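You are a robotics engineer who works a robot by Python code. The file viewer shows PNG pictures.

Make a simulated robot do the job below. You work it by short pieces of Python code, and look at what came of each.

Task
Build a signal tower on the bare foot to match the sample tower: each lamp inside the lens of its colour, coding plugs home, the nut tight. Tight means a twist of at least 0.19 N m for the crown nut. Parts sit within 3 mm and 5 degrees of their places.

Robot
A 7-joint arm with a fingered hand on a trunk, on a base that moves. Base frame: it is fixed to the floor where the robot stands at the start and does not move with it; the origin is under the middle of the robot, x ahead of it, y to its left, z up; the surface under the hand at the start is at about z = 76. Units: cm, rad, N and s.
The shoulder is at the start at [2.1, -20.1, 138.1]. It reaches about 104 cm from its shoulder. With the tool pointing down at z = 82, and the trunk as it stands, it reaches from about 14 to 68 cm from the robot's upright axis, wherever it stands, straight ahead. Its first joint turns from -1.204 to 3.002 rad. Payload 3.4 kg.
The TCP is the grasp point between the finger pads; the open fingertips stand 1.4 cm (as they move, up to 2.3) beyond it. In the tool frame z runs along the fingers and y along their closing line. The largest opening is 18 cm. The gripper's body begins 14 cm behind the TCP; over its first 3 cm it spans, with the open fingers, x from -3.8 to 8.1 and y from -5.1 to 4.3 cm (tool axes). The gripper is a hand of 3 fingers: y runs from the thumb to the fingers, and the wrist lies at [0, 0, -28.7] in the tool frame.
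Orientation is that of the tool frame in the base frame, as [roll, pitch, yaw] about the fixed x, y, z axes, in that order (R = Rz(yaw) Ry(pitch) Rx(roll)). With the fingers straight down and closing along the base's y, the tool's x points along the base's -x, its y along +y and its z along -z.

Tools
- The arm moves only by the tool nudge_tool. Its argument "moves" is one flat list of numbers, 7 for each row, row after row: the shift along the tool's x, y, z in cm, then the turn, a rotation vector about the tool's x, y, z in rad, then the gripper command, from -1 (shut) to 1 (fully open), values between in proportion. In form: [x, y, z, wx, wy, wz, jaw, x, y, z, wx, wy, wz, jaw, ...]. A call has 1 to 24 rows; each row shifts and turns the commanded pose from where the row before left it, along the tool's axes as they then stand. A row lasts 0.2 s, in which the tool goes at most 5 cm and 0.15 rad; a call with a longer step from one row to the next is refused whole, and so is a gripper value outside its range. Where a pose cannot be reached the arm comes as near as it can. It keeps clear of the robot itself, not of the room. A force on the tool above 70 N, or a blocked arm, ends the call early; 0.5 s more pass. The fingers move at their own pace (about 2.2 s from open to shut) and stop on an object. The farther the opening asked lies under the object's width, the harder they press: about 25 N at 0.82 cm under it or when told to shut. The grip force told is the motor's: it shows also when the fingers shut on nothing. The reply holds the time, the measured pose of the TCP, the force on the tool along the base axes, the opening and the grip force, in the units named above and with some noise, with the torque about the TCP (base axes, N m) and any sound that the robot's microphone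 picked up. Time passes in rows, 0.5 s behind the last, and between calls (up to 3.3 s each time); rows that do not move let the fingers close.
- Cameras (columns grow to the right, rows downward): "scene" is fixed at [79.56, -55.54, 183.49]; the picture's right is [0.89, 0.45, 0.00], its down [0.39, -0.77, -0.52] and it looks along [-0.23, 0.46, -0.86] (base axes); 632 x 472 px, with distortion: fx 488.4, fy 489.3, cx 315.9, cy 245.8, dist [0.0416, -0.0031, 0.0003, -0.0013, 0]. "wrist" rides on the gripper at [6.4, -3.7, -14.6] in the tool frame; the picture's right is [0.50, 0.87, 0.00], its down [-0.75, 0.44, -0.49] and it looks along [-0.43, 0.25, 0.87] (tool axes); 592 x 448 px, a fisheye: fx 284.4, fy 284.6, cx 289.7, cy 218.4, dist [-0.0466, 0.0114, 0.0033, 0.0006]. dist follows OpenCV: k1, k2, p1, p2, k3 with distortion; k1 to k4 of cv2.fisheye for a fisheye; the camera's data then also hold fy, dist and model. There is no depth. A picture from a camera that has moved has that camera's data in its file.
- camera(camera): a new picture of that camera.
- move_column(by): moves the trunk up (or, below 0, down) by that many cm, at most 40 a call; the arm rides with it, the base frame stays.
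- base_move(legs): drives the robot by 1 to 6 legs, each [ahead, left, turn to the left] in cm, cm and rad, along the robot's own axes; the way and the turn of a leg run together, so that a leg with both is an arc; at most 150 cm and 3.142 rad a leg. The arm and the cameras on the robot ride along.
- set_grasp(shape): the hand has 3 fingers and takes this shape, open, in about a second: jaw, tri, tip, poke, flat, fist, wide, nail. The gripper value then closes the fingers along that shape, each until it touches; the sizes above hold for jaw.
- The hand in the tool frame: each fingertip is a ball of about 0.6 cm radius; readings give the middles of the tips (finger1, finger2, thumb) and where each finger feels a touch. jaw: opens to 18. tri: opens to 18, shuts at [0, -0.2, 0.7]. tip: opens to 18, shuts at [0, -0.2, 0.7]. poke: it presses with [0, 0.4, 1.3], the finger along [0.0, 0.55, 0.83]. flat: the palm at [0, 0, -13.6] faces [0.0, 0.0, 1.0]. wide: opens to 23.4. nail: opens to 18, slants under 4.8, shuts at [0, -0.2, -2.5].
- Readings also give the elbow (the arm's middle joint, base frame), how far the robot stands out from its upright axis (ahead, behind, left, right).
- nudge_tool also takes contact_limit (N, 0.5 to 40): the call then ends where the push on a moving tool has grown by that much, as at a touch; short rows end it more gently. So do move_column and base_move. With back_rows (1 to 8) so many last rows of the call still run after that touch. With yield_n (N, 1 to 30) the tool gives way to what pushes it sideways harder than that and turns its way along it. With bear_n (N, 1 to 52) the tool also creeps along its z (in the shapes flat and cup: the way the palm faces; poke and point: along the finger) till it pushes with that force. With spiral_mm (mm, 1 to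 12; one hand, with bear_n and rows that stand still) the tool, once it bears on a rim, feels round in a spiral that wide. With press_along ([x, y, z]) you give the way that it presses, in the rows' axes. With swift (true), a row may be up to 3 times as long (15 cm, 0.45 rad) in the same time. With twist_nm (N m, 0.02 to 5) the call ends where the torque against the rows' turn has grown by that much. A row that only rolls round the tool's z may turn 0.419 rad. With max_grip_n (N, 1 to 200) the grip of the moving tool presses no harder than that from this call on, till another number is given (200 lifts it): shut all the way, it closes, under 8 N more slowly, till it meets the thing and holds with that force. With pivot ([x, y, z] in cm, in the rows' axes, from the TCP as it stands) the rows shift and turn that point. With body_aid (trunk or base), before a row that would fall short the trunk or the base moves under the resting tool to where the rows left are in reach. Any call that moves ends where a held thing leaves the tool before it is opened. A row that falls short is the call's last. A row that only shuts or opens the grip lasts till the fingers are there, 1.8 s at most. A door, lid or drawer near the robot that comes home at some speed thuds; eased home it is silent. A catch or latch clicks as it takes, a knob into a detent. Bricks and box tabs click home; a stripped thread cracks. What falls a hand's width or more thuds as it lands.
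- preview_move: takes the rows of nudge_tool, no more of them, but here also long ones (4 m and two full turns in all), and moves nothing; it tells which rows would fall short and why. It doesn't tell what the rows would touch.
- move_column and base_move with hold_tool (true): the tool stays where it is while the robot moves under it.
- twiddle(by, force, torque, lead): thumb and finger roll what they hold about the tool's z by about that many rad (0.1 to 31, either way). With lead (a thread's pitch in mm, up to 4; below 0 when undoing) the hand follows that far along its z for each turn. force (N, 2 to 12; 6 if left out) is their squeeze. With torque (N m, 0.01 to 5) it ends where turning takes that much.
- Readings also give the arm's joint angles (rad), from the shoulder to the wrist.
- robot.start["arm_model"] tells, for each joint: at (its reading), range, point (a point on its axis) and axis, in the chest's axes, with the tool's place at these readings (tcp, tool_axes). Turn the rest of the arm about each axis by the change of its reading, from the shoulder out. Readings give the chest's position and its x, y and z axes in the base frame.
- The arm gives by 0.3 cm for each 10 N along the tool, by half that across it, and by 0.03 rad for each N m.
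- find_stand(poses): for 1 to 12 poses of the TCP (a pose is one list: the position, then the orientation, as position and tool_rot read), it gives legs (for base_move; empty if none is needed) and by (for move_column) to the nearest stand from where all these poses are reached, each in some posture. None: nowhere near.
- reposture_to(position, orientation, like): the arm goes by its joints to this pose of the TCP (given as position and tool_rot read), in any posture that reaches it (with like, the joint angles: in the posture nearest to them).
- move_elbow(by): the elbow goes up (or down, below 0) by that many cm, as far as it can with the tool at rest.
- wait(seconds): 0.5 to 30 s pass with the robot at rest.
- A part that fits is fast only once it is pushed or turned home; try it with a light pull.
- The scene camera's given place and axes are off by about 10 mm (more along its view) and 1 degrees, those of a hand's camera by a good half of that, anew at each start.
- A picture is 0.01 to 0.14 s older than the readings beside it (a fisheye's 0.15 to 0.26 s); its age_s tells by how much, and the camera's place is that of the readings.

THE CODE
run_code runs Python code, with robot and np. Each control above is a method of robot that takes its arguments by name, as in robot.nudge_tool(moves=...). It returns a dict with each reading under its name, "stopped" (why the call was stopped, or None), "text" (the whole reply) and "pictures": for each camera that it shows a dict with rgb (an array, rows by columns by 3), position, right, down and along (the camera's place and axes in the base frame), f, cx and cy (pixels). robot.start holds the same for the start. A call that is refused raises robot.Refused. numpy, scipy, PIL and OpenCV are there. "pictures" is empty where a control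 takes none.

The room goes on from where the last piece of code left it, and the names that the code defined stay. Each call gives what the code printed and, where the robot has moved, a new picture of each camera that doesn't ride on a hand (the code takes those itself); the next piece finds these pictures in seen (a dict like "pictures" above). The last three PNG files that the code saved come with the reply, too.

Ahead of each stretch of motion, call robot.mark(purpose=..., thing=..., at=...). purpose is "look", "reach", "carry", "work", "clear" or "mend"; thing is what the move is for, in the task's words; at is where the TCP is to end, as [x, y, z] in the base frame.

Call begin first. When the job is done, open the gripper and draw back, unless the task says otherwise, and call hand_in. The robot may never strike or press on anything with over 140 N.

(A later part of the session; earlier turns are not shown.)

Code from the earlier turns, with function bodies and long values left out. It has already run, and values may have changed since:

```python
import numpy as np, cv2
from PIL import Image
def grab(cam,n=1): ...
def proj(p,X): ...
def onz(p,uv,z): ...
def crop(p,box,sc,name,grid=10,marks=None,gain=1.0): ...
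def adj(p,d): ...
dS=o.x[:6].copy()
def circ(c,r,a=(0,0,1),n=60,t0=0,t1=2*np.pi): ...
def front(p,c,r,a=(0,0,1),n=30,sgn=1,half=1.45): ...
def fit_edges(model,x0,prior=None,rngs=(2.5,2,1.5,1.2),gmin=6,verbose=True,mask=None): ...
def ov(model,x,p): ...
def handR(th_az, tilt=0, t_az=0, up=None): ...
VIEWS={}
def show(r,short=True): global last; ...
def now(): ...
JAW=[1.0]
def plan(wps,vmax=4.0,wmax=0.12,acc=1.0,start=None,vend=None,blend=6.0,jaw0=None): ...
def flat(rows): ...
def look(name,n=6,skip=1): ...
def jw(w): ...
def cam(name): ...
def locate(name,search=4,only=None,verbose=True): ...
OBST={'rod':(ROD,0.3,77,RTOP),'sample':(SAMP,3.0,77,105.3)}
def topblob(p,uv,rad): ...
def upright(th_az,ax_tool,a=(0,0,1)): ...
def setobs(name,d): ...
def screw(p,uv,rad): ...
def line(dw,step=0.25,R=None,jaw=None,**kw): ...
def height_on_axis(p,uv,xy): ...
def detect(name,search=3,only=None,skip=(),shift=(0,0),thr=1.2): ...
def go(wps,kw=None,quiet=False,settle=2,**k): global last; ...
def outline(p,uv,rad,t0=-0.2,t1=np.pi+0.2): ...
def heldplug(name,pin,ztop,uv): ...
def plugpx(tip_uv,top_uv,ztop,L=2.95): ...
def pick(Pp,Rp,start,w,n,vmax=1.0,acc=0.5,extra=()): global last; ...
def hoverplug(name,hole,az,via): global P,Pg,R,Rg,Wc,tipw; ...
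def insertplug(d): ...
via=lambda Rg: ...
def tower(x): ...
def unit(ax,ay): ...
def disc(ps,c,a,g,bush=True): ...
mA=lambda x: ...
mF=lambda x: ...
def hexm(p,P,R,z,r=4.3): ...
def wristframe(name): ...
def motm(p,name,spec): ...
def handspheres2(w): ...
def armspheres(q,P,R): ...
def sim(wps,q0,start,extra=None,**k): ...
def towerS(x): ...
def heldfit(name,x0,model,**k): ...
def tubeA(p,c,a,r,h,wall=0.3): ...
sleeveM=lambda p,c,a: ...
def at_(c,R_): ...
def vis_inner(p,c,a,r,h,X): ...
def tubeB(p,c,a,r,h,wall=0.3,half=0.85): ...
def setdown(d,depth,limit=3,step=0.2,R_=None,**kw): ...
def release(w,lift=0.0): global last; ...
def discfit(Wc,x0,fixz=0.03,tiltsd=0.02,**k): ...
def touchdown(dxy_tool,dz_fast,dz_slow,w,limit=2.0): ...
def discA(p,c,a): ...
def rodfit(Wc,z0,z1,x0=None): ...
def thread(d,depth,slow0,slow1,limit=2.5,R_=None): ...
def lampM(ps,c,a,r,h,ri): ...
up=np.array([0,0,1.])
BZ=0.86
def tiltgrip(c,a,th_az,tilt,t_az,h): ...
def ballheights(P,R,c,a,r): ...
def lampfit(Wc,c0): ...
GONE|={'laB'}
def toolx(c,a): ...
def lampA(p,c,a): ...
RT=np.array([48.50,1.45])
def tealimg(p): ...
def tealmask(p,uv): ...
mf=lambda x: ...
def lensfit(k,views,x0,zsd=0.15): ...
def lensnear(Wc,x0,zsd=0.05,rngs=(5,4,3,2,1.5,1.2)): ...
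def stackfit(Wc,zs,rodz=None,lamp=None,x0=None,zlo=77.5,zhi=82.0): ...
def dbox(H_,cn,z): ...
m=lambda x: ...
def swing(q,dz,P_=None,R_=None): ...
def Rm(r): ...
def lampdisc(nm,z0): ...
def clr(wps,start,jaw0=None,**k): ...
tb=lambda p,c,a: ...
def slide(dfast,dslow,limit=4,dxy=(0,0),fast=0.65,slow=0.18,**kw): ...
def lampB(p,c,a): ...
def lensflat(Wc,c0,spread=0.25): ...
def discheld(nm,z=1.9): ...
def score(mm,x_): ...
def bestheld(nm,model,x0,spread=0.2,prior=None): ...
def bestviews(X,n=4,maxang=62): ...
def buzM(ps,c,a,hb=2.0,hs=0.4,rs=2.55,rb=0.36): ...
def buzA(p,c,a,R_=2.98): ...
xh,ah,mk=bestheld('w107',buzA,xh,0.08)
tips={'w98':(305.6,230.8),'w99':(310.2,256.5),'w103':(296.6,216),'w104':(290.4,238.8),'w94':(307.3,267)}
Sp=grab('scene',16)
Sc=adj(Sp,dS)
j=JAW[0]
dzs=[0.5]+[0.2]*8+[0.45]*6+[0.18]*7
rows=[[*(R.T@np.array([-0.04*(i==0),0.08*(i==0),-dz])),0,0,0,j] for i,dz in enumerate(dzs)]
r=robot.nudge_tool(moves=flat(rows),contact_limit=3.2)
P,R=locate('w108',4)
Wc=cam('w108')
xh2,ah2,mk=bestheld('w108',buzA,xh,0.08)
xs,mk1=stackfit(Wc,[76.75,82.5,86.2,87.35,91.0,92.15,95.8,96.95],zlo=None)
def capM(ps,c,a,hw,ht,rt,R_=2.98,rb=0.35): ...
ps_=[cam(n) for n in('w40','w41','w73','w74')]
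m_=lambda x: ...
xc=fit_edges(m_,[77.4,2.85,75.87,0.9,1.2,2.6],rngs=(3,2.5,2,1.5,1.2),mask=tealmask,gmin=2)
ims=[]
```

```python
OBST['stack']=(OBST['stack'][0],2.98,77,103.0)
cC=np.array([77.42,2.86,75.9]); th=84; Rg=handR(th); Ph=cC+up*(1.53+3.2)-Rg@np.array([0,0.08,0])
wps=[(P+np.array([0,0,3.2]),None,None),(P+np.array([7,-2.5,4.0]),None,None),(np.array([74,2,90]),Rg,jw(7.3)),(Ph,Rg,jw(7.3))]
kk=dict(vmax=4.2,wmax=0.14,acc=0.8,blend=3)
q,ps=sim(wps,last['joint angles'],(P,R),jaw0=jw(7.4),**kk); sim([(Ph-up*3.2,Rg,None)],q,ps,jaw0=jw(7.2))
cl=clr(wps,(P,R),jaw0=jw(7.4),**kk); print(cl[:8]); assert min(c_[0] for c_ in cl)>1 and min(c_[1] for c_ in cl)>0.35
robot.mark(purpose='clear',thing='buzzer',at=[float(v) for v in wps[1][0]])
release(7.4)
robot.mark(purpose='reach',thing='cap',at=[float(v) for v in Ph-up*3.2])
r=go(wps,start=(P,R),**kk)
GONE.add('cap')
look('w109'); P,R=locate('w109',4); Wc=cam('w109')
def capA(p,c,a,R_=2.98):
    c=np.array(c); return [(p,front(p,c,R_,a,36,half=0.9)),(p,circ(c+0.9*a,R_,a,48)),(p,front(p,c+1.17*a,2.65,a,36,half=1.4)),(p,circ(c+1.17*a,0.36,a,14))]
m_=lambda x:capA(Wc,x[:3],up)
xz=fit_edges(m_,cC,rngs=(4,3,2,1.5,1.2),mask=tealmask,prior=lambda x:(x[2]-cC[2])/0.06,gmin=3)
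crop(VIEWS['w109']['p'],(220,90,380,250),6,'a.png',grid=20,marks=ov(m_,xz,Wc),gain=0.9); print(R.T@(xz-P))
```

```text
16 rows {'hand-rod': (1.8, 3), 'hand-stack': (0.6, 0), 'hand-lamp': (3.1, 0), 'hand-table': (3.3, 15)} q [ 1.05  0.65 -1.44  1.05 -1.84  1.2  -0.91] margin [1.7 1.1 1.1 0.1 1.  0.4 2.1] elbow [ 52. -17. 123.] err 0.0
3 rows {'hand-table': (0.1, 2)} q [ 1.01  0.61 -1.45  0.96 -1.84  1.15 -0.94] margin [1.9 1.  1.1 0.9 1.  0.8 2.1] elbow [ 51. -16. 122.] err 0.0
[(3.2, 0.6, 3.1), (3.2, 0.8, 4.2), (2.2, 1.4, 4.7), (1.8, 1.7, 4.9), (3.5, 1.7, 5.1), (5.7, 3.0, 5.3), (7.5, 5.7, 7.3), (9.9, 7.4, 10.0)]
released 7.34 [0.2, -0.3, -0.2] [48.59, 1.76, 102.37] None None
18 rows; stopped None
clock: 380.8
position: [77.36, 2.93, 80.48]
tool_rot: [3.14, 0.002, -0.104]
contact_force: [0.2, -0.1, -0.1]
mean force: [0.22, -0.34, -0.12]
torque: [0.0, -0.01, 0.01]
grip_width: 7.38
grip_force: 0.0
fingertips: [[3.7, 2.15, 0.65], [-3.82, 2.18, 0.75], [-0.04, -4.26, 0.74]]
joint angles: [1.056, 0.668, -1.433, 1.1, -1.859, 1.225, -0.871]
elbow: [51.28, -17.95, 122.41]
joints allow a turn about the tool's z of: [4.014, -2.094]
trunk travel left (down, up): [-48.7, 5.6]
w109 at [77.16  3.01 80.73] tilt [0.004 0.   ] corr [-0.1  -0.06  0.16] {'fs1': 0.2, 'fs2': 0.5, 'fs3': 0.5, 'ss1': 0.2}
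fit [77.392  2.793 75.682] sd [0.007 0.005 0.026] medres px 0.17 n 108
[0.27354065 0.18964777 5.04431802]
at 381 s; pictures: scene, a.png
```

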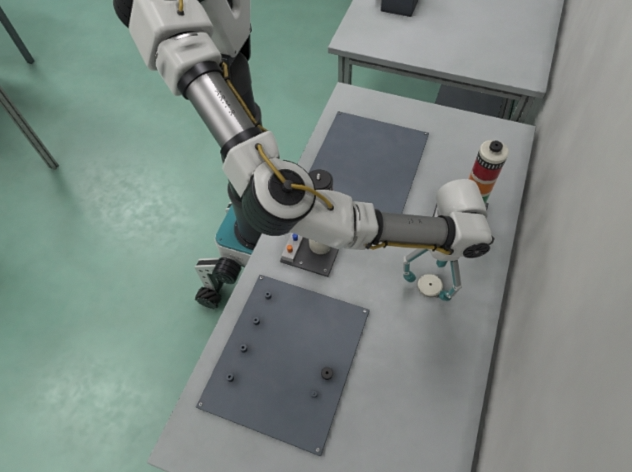

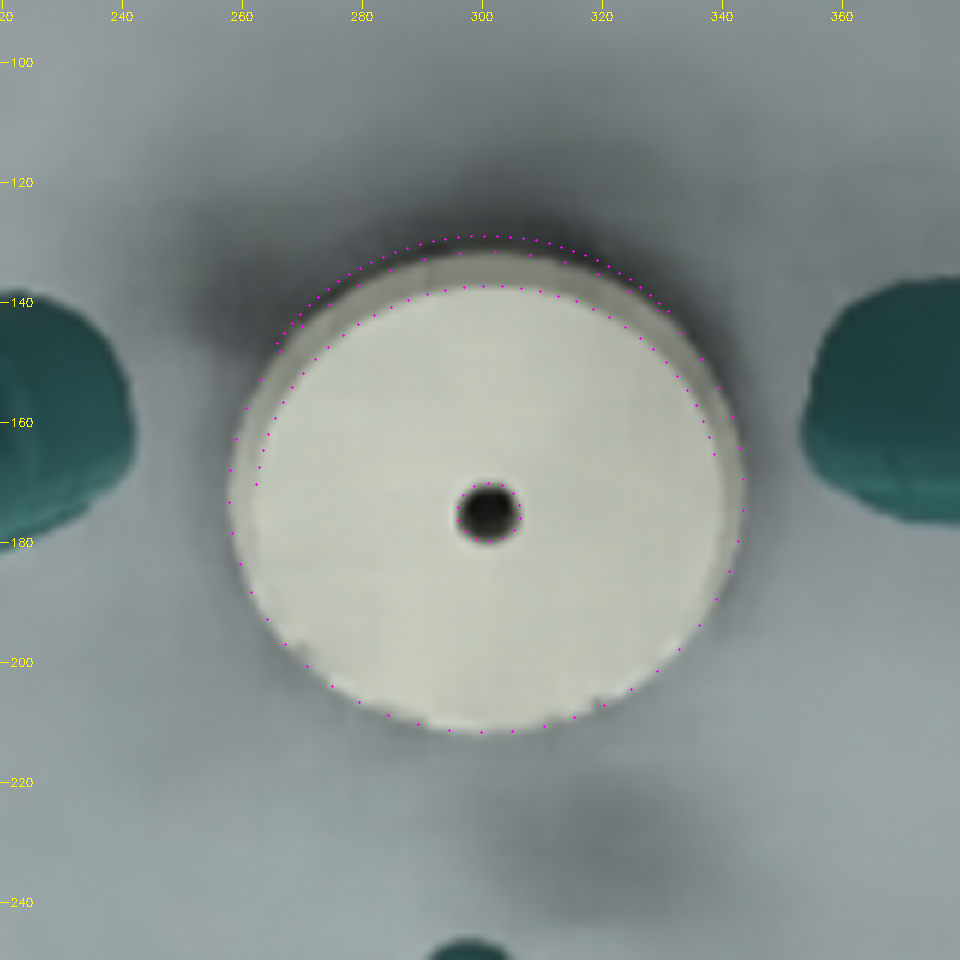

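```python
r=touchdown([0.24,0.08],2.6,1.3,7.0)
look('w110',4); P,R=locate('w110',4)
xh,ah,mk=bestheld('w110',capA,[0.0,0.1,1.6,0,0],0.2,prior=lambda x:np.r_[(x[2]-1.6)/0.1,x[3:5]/0.01])
crop(VIEWS['w110']['p'],(220,110,380,270),5,'b.png',grid=20,marks=mk,gain=0.9)
assert r['stopped'] and np.linalg.norm(xh[:2]-[0,0.1])<0.4 and r['position'][2]<77.75
dd=np.clip(xh[:2]-[0,0.1],-0.3,0.3)
r=robot.nudge_tool(moves=flat([[dd[0],dd[1],-0.06,0,0,0,jw(7.0)],[0,0,0,0,0,0,-1],[0,0,0,0,0,0,-1]]),max_grip_n=10); JAW[0]=-1; show(r)
look('w111'); P,R=locate('w111',4)
xh,ah,mk=bestheld('w111',capA,[0.0,0.1,1.65,0,0],0.15,prior=lambda x:np.r_[(x[2]-1.65)/0.1,x[3:5]/0.02])
crop(VIEWS['w111']['p'],(220,110,380,270),5,'a.png',grid=20,marks=mk,gain=0.9);
```

```text
clock: 383.7
position: [77.67, 2.85, 77.4]
tool_rot: [3.138, 0.0, -0.104]
contact_force: [0.0, 0.4, 1.5]
torque: [0.0, -0.01, -0.01]
grip_width: 7.12
grip_force: 0.1
fingertips: [[3.6, 1.99, 0.7], [-3.6, 2.09, 0.66], [0.0, -4.19, 0.7]]
touch: [[3.69, 2.04, 1.37], [-3.75, 2.13, 1.36], -]
joint angles: [1.021, 0.628, -1.435, 1.011, -1.862, 1.175, -0.913]
elbow: [51.61, -16.87, 121.2]
joints allow a turn about the tool's z of: [4.014, -2.094]
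trunk travel left (down, up): [-48.6, 5.7]
stopped in row 12: the force on the tool changed by as much as was asked; the commanded pose now lies on the row's line, as far along as the tool got
w110 at [77.57  2.92 77.35] tilt [0.001 0.003] corr [ 0.05  0.05 -0.02] {'fs1': 0.5, 'fs2': 0.6, 'ss1': 0.2}
[(3446, [-0.22, 0.1, 1.67, 0.0, 0.0]), (3445, [-0.22, 0.1, 1.67, 0.01, 0.0]), (3445, [-0.22, 0.1, 1.68, 0.01, 0.0])]
clock: 386.0
position: [77.36, 2.86, 77.63]
tool_rot: [3.14, 0.0, -0.103]
contact_force: [-0.6, -0.2, -0.3]
mean force: [0.06, -0.1, -0.04]
torque: [-0.03, 0.03, 0.03]
grip_width: 5.48
grip_force: 10.2
fingertips: [[2.87, 1.64, 0.72], [-2.78, 1.7, 0.72], [-0.01, -3.2, 0.67]]
touch: [[2.61, 1.63, 0.72], [-2.48, 1.51, 0.71], [0.02, -2.82, 0.69]]
joint angles: [1.021, 0.635, -1.436, 1.025, -1.864, 1.176, -0.906]
elbow: [51.42, -16.81, 120.8]
joints allow a turn about the tool's z of: [4.014, -2.094]
trunk travel left (down, up): [-48.6, 5.7]
w111 at [77.4   2.85 77.5 ] tilt [0.    0.002] corr [-0.03 -0.08  0.03] {'fs1': 0.2, 'ss1': 0.3}
[(2670, [-0.02, 0.12, 1.67, 0.0, 0.01]), (2670, [-0.02, 0.13, 1.68, 0.0, 0.01]), (2657, [-0.01, 0.12, 1.66, -0.0, 0.02])]
at 386 s; pictures: scene, b.png, a.png
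```

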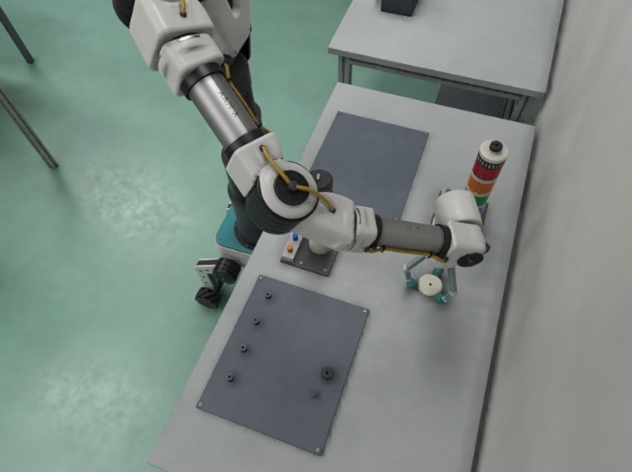

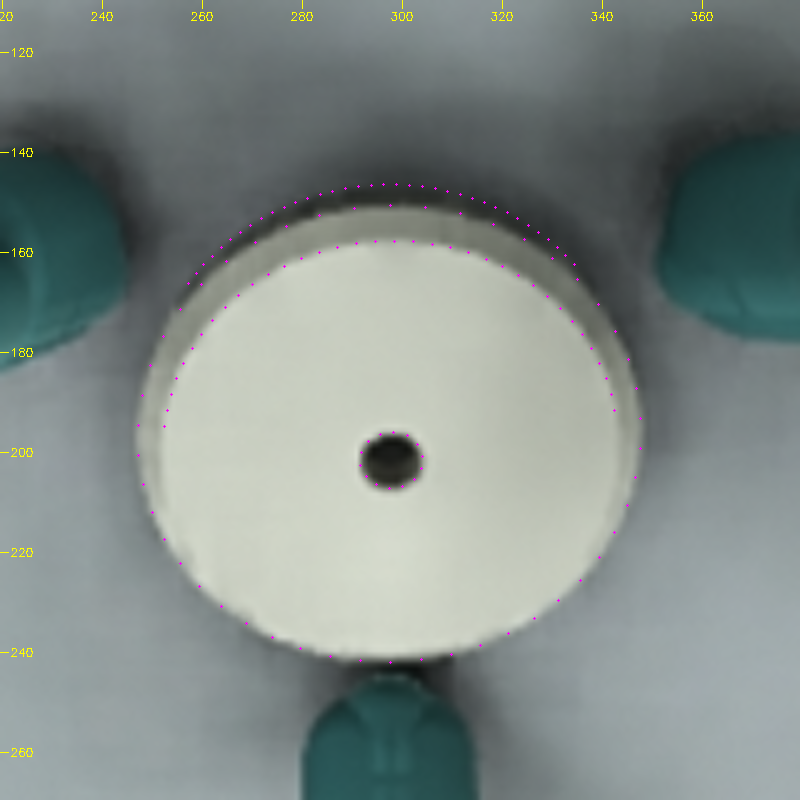

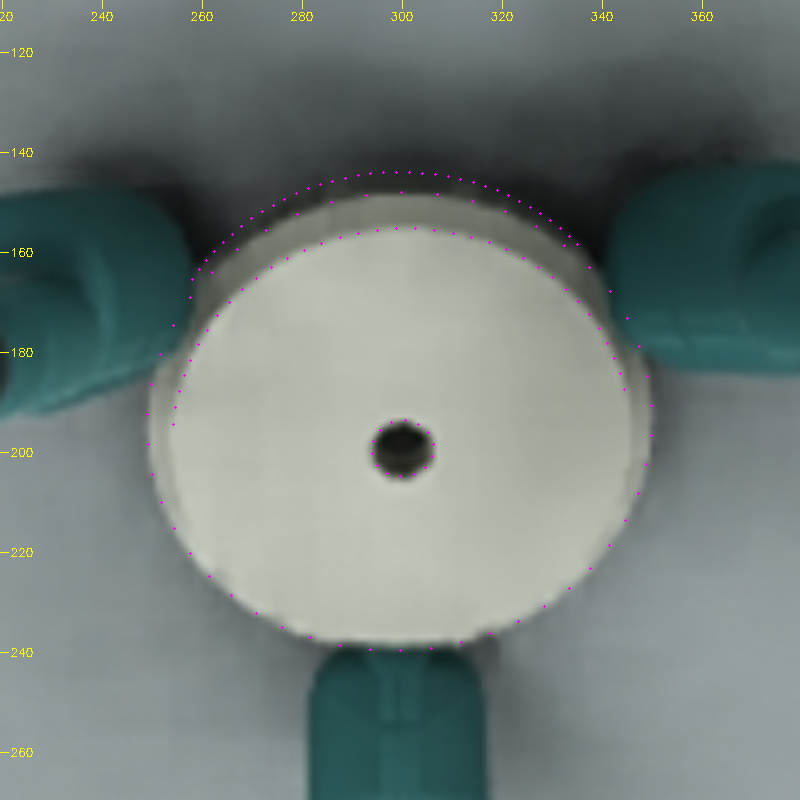

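```python
HC=xh[:3].copy(); Ru=handR(80)
wps=[(P+np.array([-0.5,0,6]),None,None),(at_([61,2.1,103.5],Ru),Ru,None),(at_([53,1.6,107.0],Ru),Ru,None),(at_([RT[0],RT[1],106.6],Ru),Ru,None),(at_([RT[0],RT[1],105.3],Ru),Ru,None)]
kk=dict(vmax=3.8,wmax=0.14,acc=0.7,vend=0.4,blend=4)
sim(wps,last['joint angles'],(P,R),jaw0=jw(5.6),**kk)
cl=clr(wps,(P,R),jaw0=jw(5.6),**kk); print(cl[-9:]); assert min(c_[1] for c_ in cl)>1.5
rows,_=plan(wps,start=(P,R),**kk); pv=robot.preview_move(moves=flat(rows))['text']; print(pv); assert pv.startswith('every row is in reach')
robot.mark(purpose='carry',thing='cap',at=[float(v) for v in at_([RT[0],RT[1],102.57],Ru)])
r=go(wps,start=(P,R),**kk)
look('w112'); P,R=locate('w112',4); Wc=cam('w112')
xh,ah,mk=bestheld('w112',capA,xh,0.08,prior=lambda x:np.r_[(x[2]-1.67)/0.1,x[3:5]/0.03])
m_=lambda x:buzA(Wc,[x[0],x[1],100.62],up)[::2]
xa=fit_edges(m_,[48.55,1.45],rngs=(2.5,2,1.5,1.2),mask=tealmask)
crop(VIEWS['w112']['p'],(220,80,380,270),5,'a.png',grid=20,marks=mk+ov(m_,xa,Wc),gain=1.1)
print(P+R@xh[:3],R@ah)
```

```text
19 rows {'hand-rod': (2.6, 13), 'hand-stack': (2.7, 18), 'hand-lamp': (6.0, 18), 'hand-table': (0.8, 0)} q [ 1.28  1.23 -1.32  2.36 -1.66  1.62 -0.14] margin [1.7 1.  1.1 0.1 1.  0.4 2.1] elbow [ 41. -33. 134.] err 0.0
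[(7.9, 5.3, 7.7), (5.4, 3.5, 6.7), (3.3, 3.1, 6.4), (2.6, 3.9, 6.9), (2.7, 4.1, 7.1), (3.0, 4.0, 7.1), (3.4, 3.8, 7.0), (3.0, 3.1, 6.3), (2.8, 2.7, 6.0)]
every row is in reach
fingertips at the last pose, as now bent (base frame): [[51.2, -0.6, 106.4], [45.6, 0.4, 106.4], [49.2, 4.7, 106.4]]
21 rows; stopped None
clock: 391.2
position: [48.8, 1.61, 107.13]
tool_rot: [3.138, 0.002, -0.178]
contact_force: [-0.3, -0.3, 0.0]
mean force: [-0.02, -0.21, -0.28]
torque: [0.0, 0.0, -0.01]
grip_width: 5.48
grip_force: 9.8
fingertips: [[2.87, 1.64, 0.72], [-2.8, 1.81, 0.72], [-0.06, -3.23, 0.59]]
touch: [[2.57, 1.63, 0.67], [-2.44, 1.5, 0.69], [0.04, -2.85, 0.74]]
joint angles: [1.311, 1.194, -1.326, 2.36, -1.639, 1.644, -0.099]
elbow: [42.0, -32.7, 133.72]
joints allow a turn about the tool's z of: [3.142, -2.793]
trunk travel left (down, up): [-48.6, 5.7]
w112 at [ 48.7    1.62 107.09] tilt [0.003 0.002] corr [ 0.1  -0.2   0.14] {'nut': 0.1, 'm1a': 0.4, 'm1b': 0.2, 'm2a': 0.4, 'm2b': 0.1, 'fs2': 0.2, 'fs3': 0.1}
[(2616, [0.0, 0.13, 1.64, 0.01, 0.01]), (2616, [0.0, 0.13, 1.64, 0.01, 0.01]), (2593, [0.0, 0.13, 1.64, 0.01, 0.01])]
fit [48.564  1.469] sd [0.007 0.011] medres px 0.3 n 45
[ 48.6746664    1.48534779 105.44784188] [ 0.00723318 -0.0094442   0.99992928]
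at 391 s; pictures: scene, a.png
```

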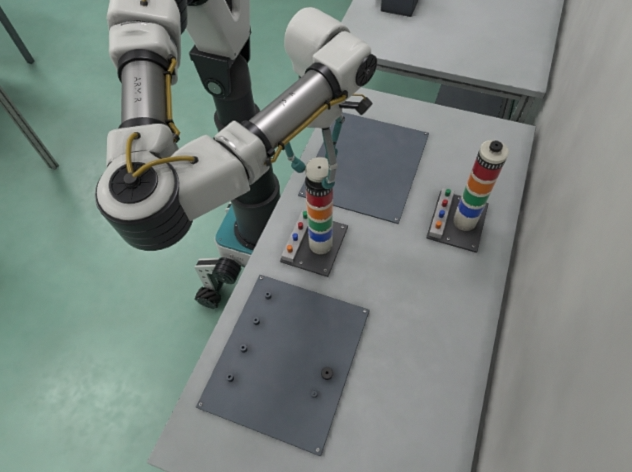

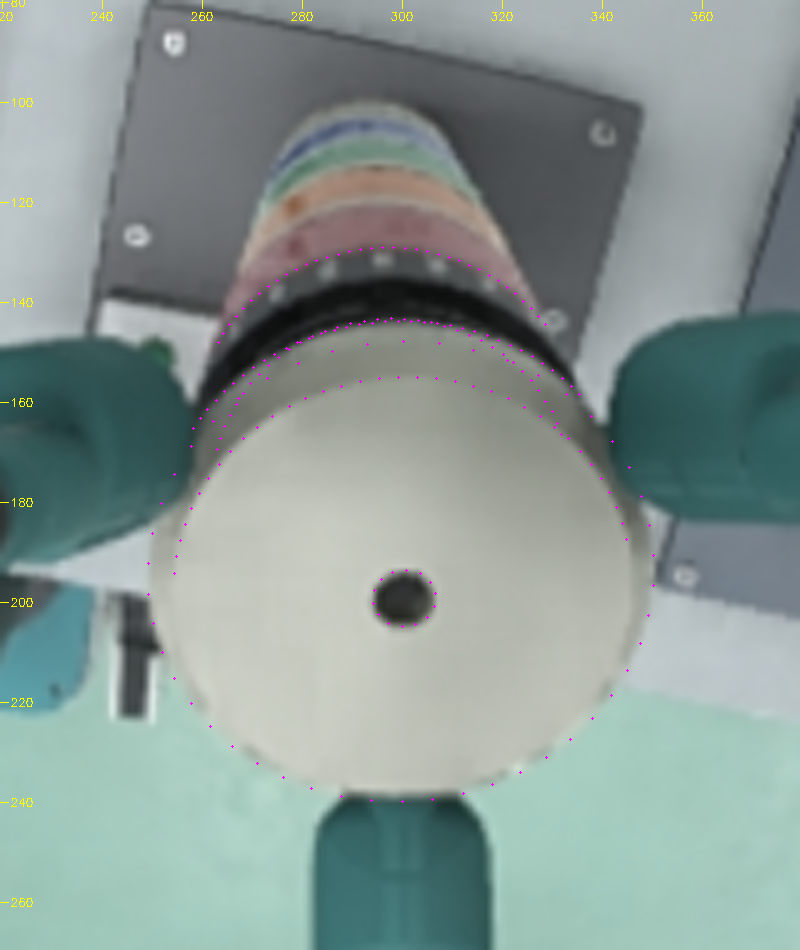

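```python
r=setdown([-0.14,-0.03],3.5,limit=3.2,step=0.2)
look('w113'); P,R=locate('w113',4); Wc=cam('w113')
xh2,ah2,mk=bestheld('w113',capA,xh,0.08,prior=lambda x:np.r_[(x[2]-1.65)/0.1,x[3:5]/0.03])
crop(VIEWS['w113']['p'],(220,80,380,270),5,'a.png',grid=20,marks=mk,gain=1.1)
print(P+R@xh2[:3],R@ah2)
```

```text
clock: 395.4
position: [48.44, 1.57, 104.14]
tool_rot: [3.138, 0.002, -0.178]
contact_force: [0.2, -1.1, 0.7]
torque: [-0.02, -0.05, 0.0]
grip_width: 5.45
grip_force: 10.4
fingertips: [[2.99, 1.7, 0.68], [-2.78, 1.72, 0.74], [0.03, -3.23, 0.71]]
touch: [[2.63, 1.51, 0.73], [-2.55, 1.51, 0.65], [0.06, -2.94, 0.67]]
joint angles: [1.251, 1.197, -1.356, 2.361, -1.716, 1.599, -0.103]
elbow: [41.82, -33.0, 133.03]
joints allow a turn about the tool's z of: [3.142, -2.793]
trunk travel left (down, up): [-48.0, 6.2]
stopped in row 18: the force on the tool changed by as much as was asked; the commanded pose now lies on the row's line, as far along as the tool got
w113 at [ 48.41   1.6  104.11] tilt [0.002 0.002] corr [ 0.09 -0.08  0.02] {'p1': 0.1, 'nut': 0.2, 'm1a': 0.5, 'm1b': 0.7, 'm2a': 1.1, 'fs1': 0.7, 'fs2': 0.5, 'fs3': 0.6}
[(2563, [-0.02, 0.13, 1.66, 0.02, -0.0]), (2562, [-0.02, 0.13, 1.66, 0.02, -0.0]), (2539, [-0.02, 0.13, 1.66, 0.02, -0.0])]
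[ 48.36544091   1.46627085 102.4429806 ] [0.02443878 0.0010727  0.99970079]
at 395 s; pictures: scene, a.png
```

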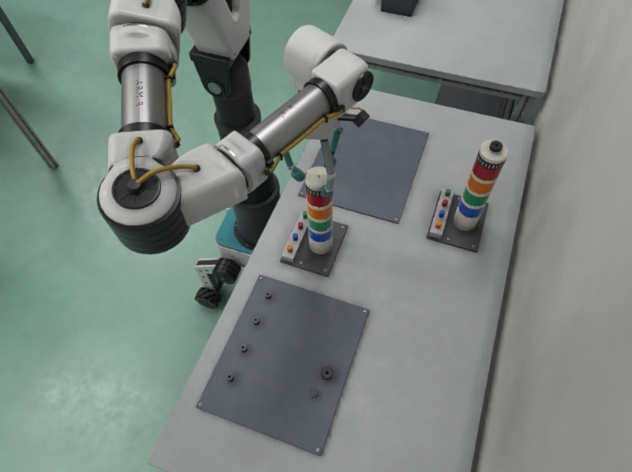

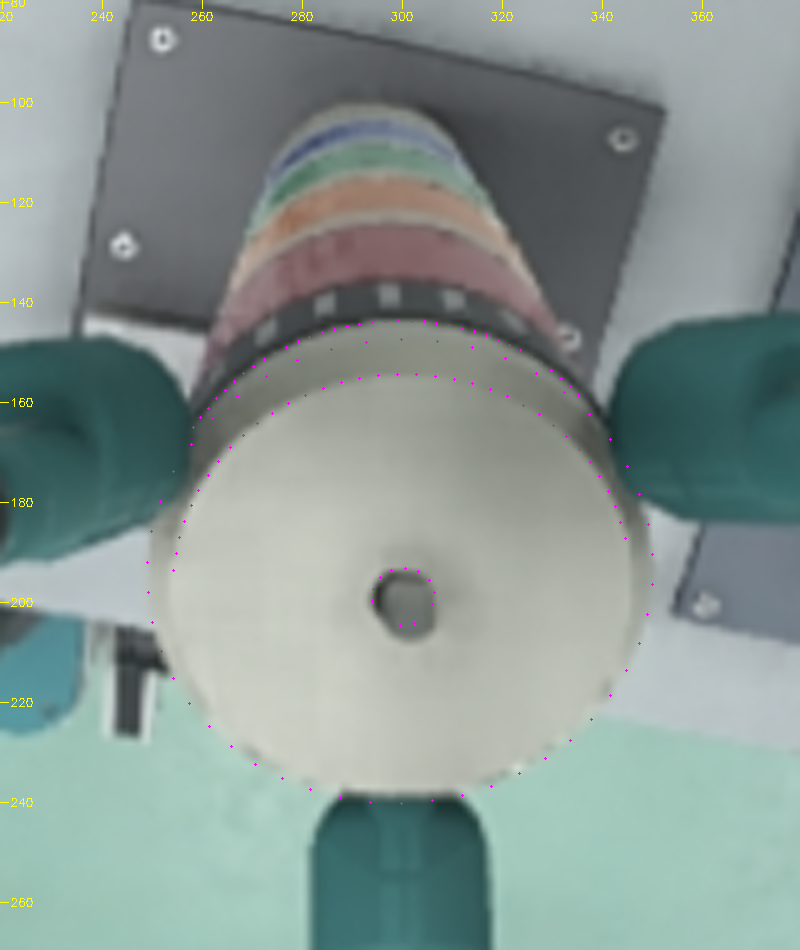

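```python
robot.mark(purpose='clear',thing='cap',at=[float(P[0]+2),float(P[1]-3),float(P[2]+4)])
release(7.4)
r=robot.set_grasp(shape='tip'); JAW[0]=1.0; show(r,False)
look('w114',skip=2); P,R=locate('w114',4); Wc=cam('w114')
m_=lambda x:capA(Wc,x[:3],unit(*x[3:5]))
xc=fit_edges(m_,[48.45,1.46,102.5,0,0],rngs=(2.5,2,1.5,1.2),mask=tealmask,gmin=3)
crop(VIEWS['w114']['p'],(220,80,380,270),5,'a.png',grid=20,marks=ov(m_,xc,Wc),gain=1.1)
Sp=grab('scene',16); Sc=adj(Sp,dS)
a1=crop(Sp,(293,155,345,265),8,None,grid=20,gain=1.3); a2=crop(Sp,(450,130,515,240),8,None,grid=20,gain=1.3); Image.fromarray(np.hstack([a1,a2])).save('b.png')
def nutM(ps,c,a,h,R_,rt,rb):
    c=np.array(c); o=[]
    for p in ps: o+=[(p,front(p,c,R_,a,24,half=1.0)),(p,front(p,c+h*a,rt,a,24,sgn=-1)),(p,front(p,c+h*a,rt,a,24,half=1.0)),(p,circ(c+h*a,rb,a,14))]
    return o
ps_=[cam(n) for n in('w3','w4','w5','w2','w105','w106')]
m_=lambda x:nutM(ps_,x[:3],up,x[3],x[4],x[5],x[6])
xn=fit_edges(m_,[64.75,-27.78,76.6,1.35,1.35,1.3,0.3],rngs=(2.5,2,1.5,1.2),mask=tealmask,gmin=3)
ims=[]
for p_ in (ps_[2],ps_[5]):
    uv=proj(p_,[[64.75,-27.78,77.3]])[0]; ims.append(cv2.resize(crop(p_,(uv[0]-35,uv[1]-35,uv[0]+35,uv[1]+35),10,None,marks=ov(m_,xn,p_),gain=1.8),(700,700)))
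Image.fromarray(np.hstack(ims)).save('c.png')
```

```text
released 7.32 [0.5, -0.7, -0.7] [48.42, 1.6, 104.11] None None
clock: 397.4
position: [48.42, 1.6, 104.12]
tool_rot: [3.138, 0.002, -0.178]
contact_force: [0.3, 0.8, 0.8]
torque: [0.03, 0.02, -0.02]
grip_width: 17.8
grip_force: 0.1
shape: tip
fingertips: [[8.34, 4.7, 0.66], [-8.23, 4.8, 0.65], [0.05, -9.63, 0.73]]
joint angles: [1.251, 1.197, -1.356, 2.361, -1.716, 1.597, -0.103]
elbow: [41.63, -32.9, 132.52]
trunk travel left (down, up): [-48.0, 6.2]
robot x, y, heading: [15.54, 18.71, 0.138]
stands out: [40.7, 28.8, 26.8, 62.6]
chest position: [16.12, 18.23, 137.31]
chest axes: [[0.99, 0.1407, -0.004], [-0.1407, 0.99, 0.005], [0.0046, -0.0044, 1.0]]
w114 at [ 48.39   1.61 104.08] tilt [0.002 0.002] corr [ 0.08 -0.09  0.02] {'p1': 0.1, 'p2': 0.1, 'p3': 0.2, 'nut': 0.2, 'm1a': 1.0, 'm1b': 0.4, 'm2a': 0.7, 'fs2': 0.3, 'fs3': 0.4}
fit [ 48.389   1.459 102.457   0.013   0.002] sd [0.009 0.008 0.025 0.005 0.007] medres px 0.12 n 104
fit [ 64.735 -27.764  76.332   1.621   1.129   1.284   0.328] sd [0.004 0.004 0.019 0.022 0.012 0.002 0.005] medres px 0.21 n 401
at 397 s; pictures: scene, a.png, b.png, c.png
```

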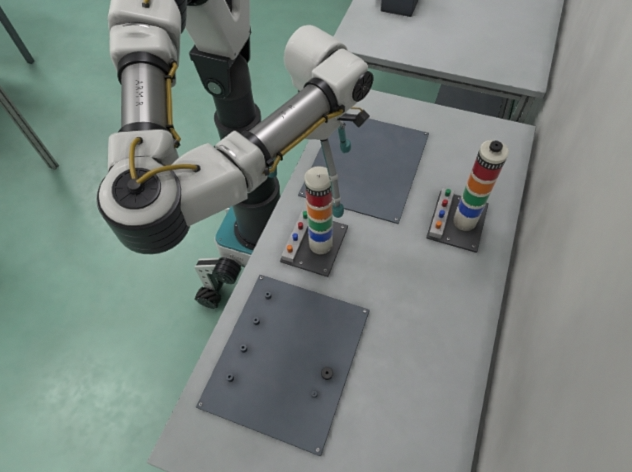

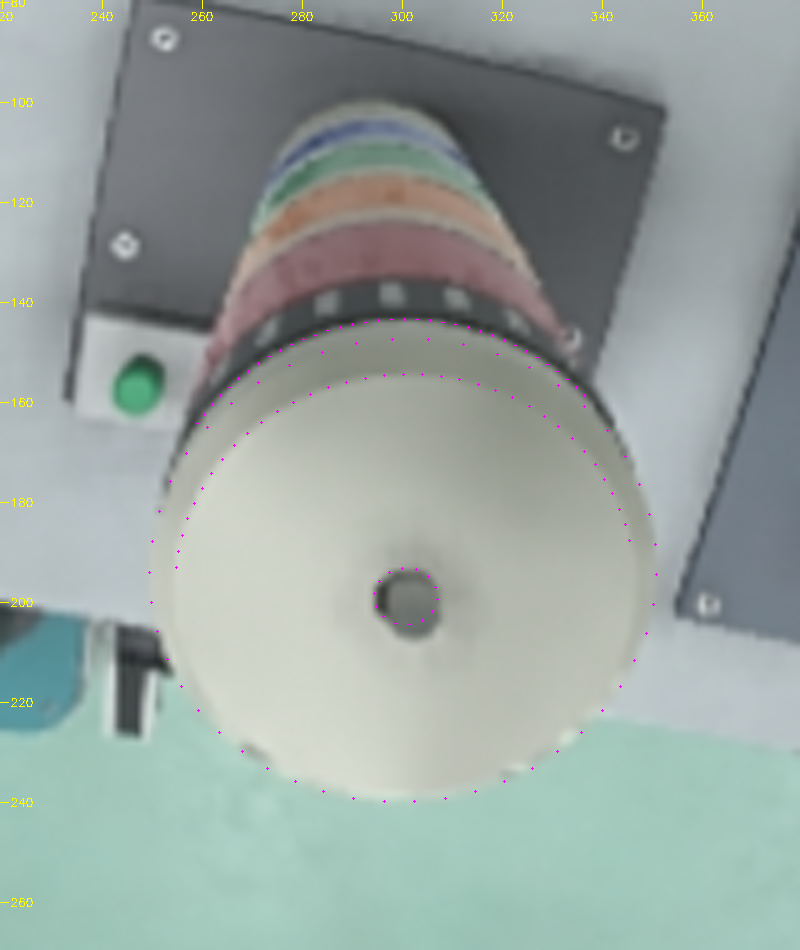

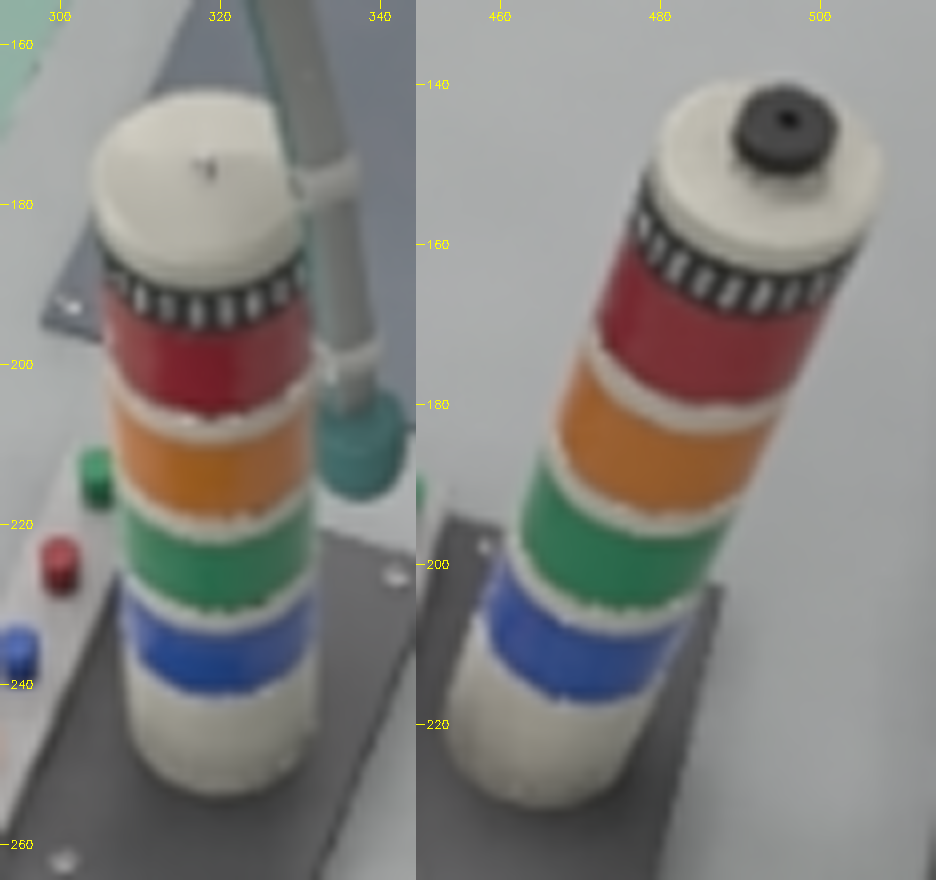

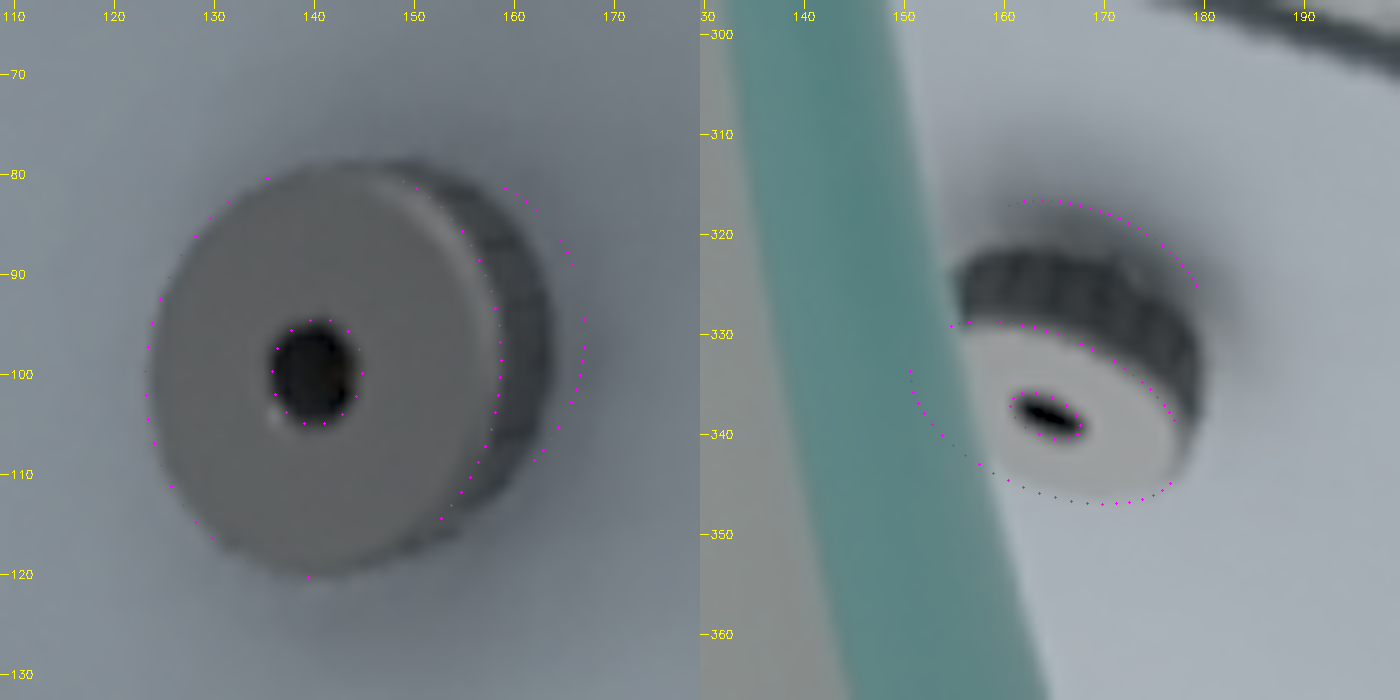

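```python
m_=lambda x:nutM(ps_,x[:3],up,x[3],x[4],x[5],x[6])
xn=fit_edges(m_,[64.735,-27.76,77.15,0.8,1.33,1.28,0.32],rngs=(2,1.5,1.2),mask=tealmask,gmin=3)
ims=[]
for dist,nm,uv in bestviews((64.75,-27.8,77.0),40,70):
    c_=cam(nm); el=np.degrees(np.arcsin((c_['position'][2]-77)/dist))
    if el<42 and len(ims)<4:
        h=int(2.6/dist*284*1.15); c2=crop(VIEWS[nm]['p'],(uv[0]-h,uv[1]-h,uv[0]+h,uv[1]+h),6,None,grid=0,gain=1.4); c2=cv2.resize(c2,(360,360),interpolation=cv2.INTER_CUBIC); cv2.putText(c2,'%s %d el%d'%(nm,dist,el),(4,14),0,0.5,(255,255,0),1); ims.append(c2)
Image.fromarray(np.hstack(ims)).save('a.png')
OBST['stack']=(OBST['stack'][0],2.98,77,103.75)
cN=np.array([xn[0],xn[1],xn[2]+xn[3]/2]); print(cN)
for th in (20,50,80):
    Rg=handR(th); Pg=cN+up*BZ-Rg@np.array([0,0.05,0]); Ph=Pg+up*3.5
    wps=[(P+np.array([0.3,-0.6,3.5]),None,jw(14)),(P+np.array([4.5,-8,4.0]),None,jw(9)),(np.array([63.5,-26,89]),Rg,jw(4.3)),(Ph,Rg,jw(4.3))]
    kk=dict(vmax=4.2,wmax=0.14,acc=0.8,blend=3)
    q,ps=sim(wps,last['joint angles'],(P,R),jaw0=1.0,**kk)
print(clr(wps,(P,R),jaw0=1.0,**kk)[:9])
```

```text
fit [ 64.743 -27.763  77.015   0.929   1.245   1.285   0.327] sd [0.004 0.003 0.017 0.02  0.009 0.003 0.005] medres px 0.2 n 473
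[ 64.74298977 -27.76343245  77.48001645]
18 rows {'hand-rod': (4.0, 3), 'hand-stack': (2.9, 3), 'hand-table': (4.4, 17)} q [ 0.95  1.32 -1.53  1.32 -1.58  0.99 -0.21] margin [1.7 1.1 1.  0.2 1.2 0.4 2.6] elbow [ 36. -35. 130.] err 0.0
17 rows {'hand-rod': (3.9, 3), 'hand-stack': (2.9, 3), 'hand-table': (4.4, 16)} q [ 0.96  1.32 -1.54  1.32 -1.58  0.99 -0.73] margin [1.7 1.1 1.  0.2 1.2 0.4 2.3] elbow [ 36. -35. 130.] err 0.0
17 rows {'hand-rod': (3.9, 3), 'hand-stack': (2.9, 3), 'hand-table': (4.4, 16)} q [ 0.96  1.32 -1.54  1.32 -1.58  0.99 -1.25] margin [1.7 1.1 1.  0.2 1.2 0.4 1.7] elbow [ 36. -35. 130.] err 0.0
[(7.6, 5.4, 8.1), (7.2, 4.8, 8.1), (5.6, 3.8, 7.7), (3.9, 2.9, 7.0), (4.7, 3.3, 7.4), (6.9, 4.5, 7.7), (9.9, 7.2, 9.3), (12.5, 10.3, 12.0), (15.1, 12.5, 14.9)]
at 397 s; pictures: a.png
```

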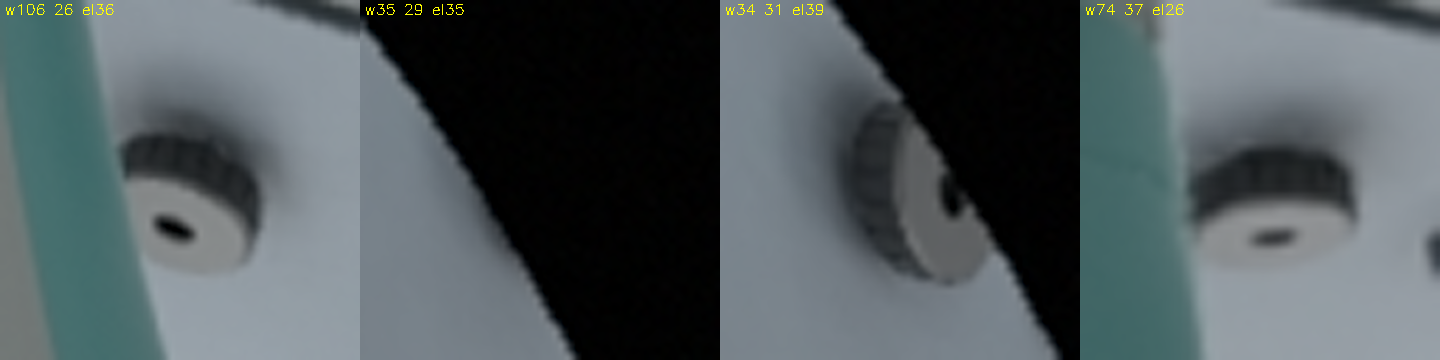

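```python
Xs=np.ravel(onz(cam('S'),(314.3,394.3),76.8)); print(Xs)
ims=[]
for dist,nm,uv in bestviews(Xs,4,62)+[b for b in bestviews(Xs,40,70) if b[1] in('w106','w74','w73','w105')]:
    h=int(2.6/dist*284*1.15); c2=crop(VIEWS[nm]['p'],(uv[0]-h,uv[1]-h,uv[0]+h,uv[1]+h),6,None,grid=0,gain=1.4); c2=cv2.resize(c2,(360,360),interpolation=cv2.INTER_CUBIC); cv2.putText(c2,'%s %d'%(nm,dist),(4,14),0,0.5,(255,255,0),1); ims.append(c2)
while len(ims)<8: ims.append(np.zeros((360,360,3),np.uint8))
Image.fromarray(np.vstack([np.hstack(ims[:4]),np.hstack(ims[4:8])])).save('a.png')
crop(Sp,(200,280,380,460),6,'b.png',grid=20,gain=1.5);
```

```text
[ 64.37636599 -32.92690082  76.8       ]
at 397 s; pictures: a.png, b.png
```

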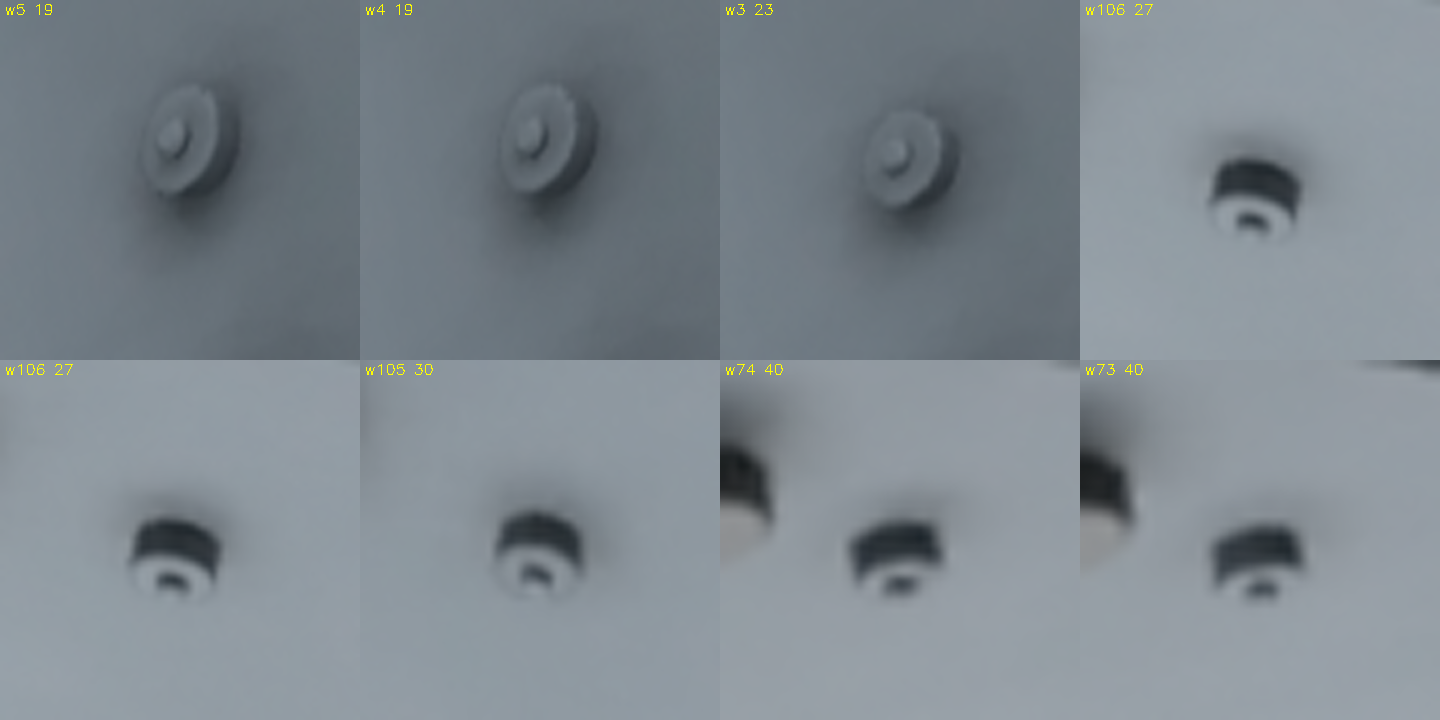

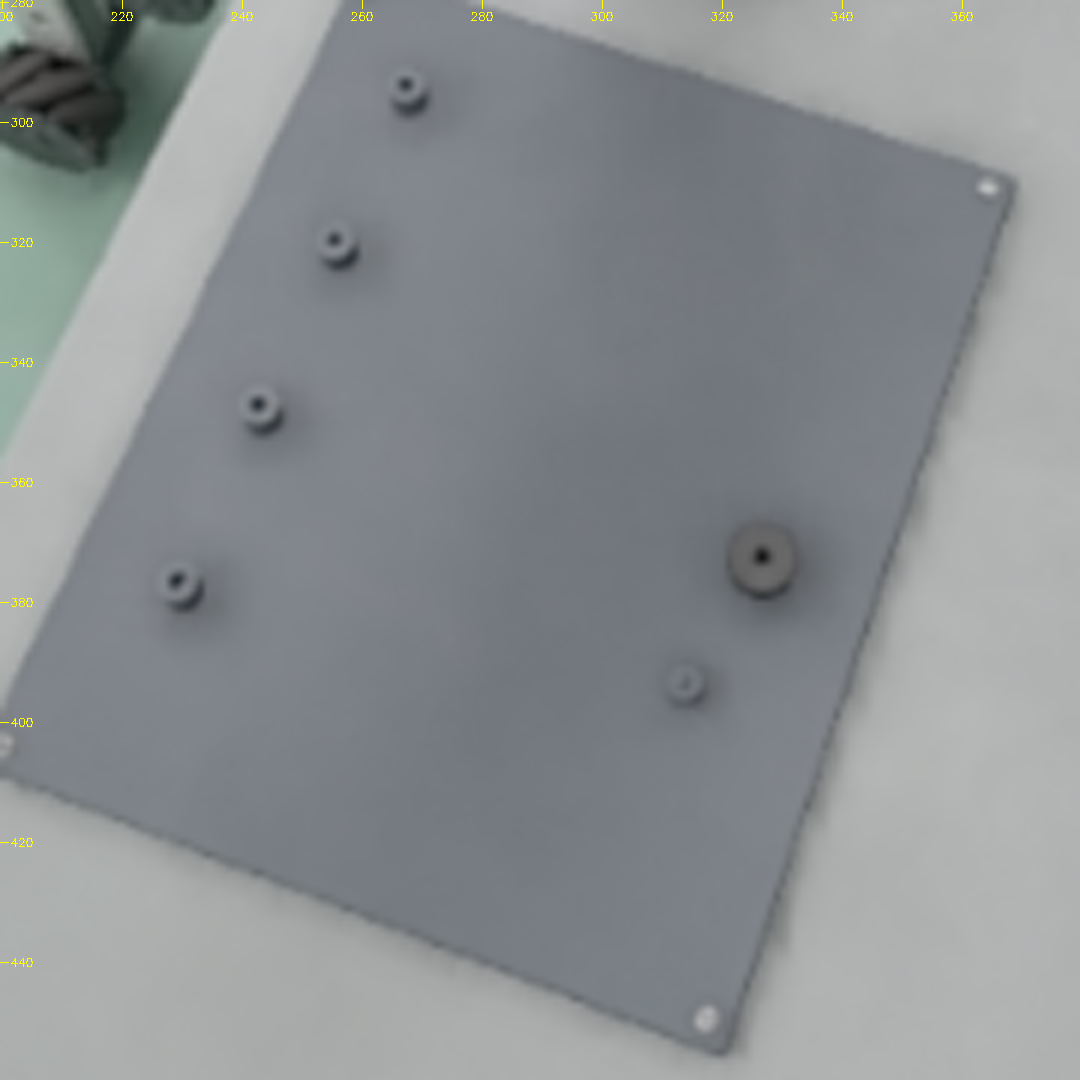

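```python
Sp=grab('scene',40); Sc=adj(Sp,dS)
def topM(p,x):
    c=np.array([x[0],x[1],0.]); zc,zn=x[2],x[3]
    return [(p,front(p,c+up*(zc-1.17),2.98,up,36,half=1.1)),(p,front(p,c+up*(zc-0.27),2.98,up,36,sgn=-1,half=1.5)),(p,front(p,c+up*(zc-3.11),2.98,up,36,half=1.1)),
            (p,front(p,c+up*zn,1.3,up,24,sgn=-1)),(p,circ(c+up*zn,0.3,up,12)),(p,front(p,c+up*(zn-x[4]),1.3,up,24,half=1.2))]
m_=lambda x:topM(Sc,x)
xt=fit_edges(m_,[78.98,24.06,103.9,105.0,0.9],rngs=(2,1.5,1.2,1.0),gmin=3)
a1=crop(Sp,(472,134,514,176),18,None,grid=10,marks=ov(m_,xt,Sc),gain=1.0); a2=crop(Sp,(472,134,514,176),18,None,grid=10,gain=0.8)
Image.fromarray(np.hstack([a1,a2])).save('a.png')
crop(Sp,(270,75,540,290),5,'b.png',grid=20,gain=1.0); crop(Sp,(140,250,510,472),4,'c.png',grid=20,gain=1.0);
```

```text
fit [ 78.942  24.911 103.127 104.444   0.724] sd [0.015 0.396 0.409 0.378 0.04 ] medres px 0.14 n 138
at 397 s; pictures: a.png, b.png, c.png
```

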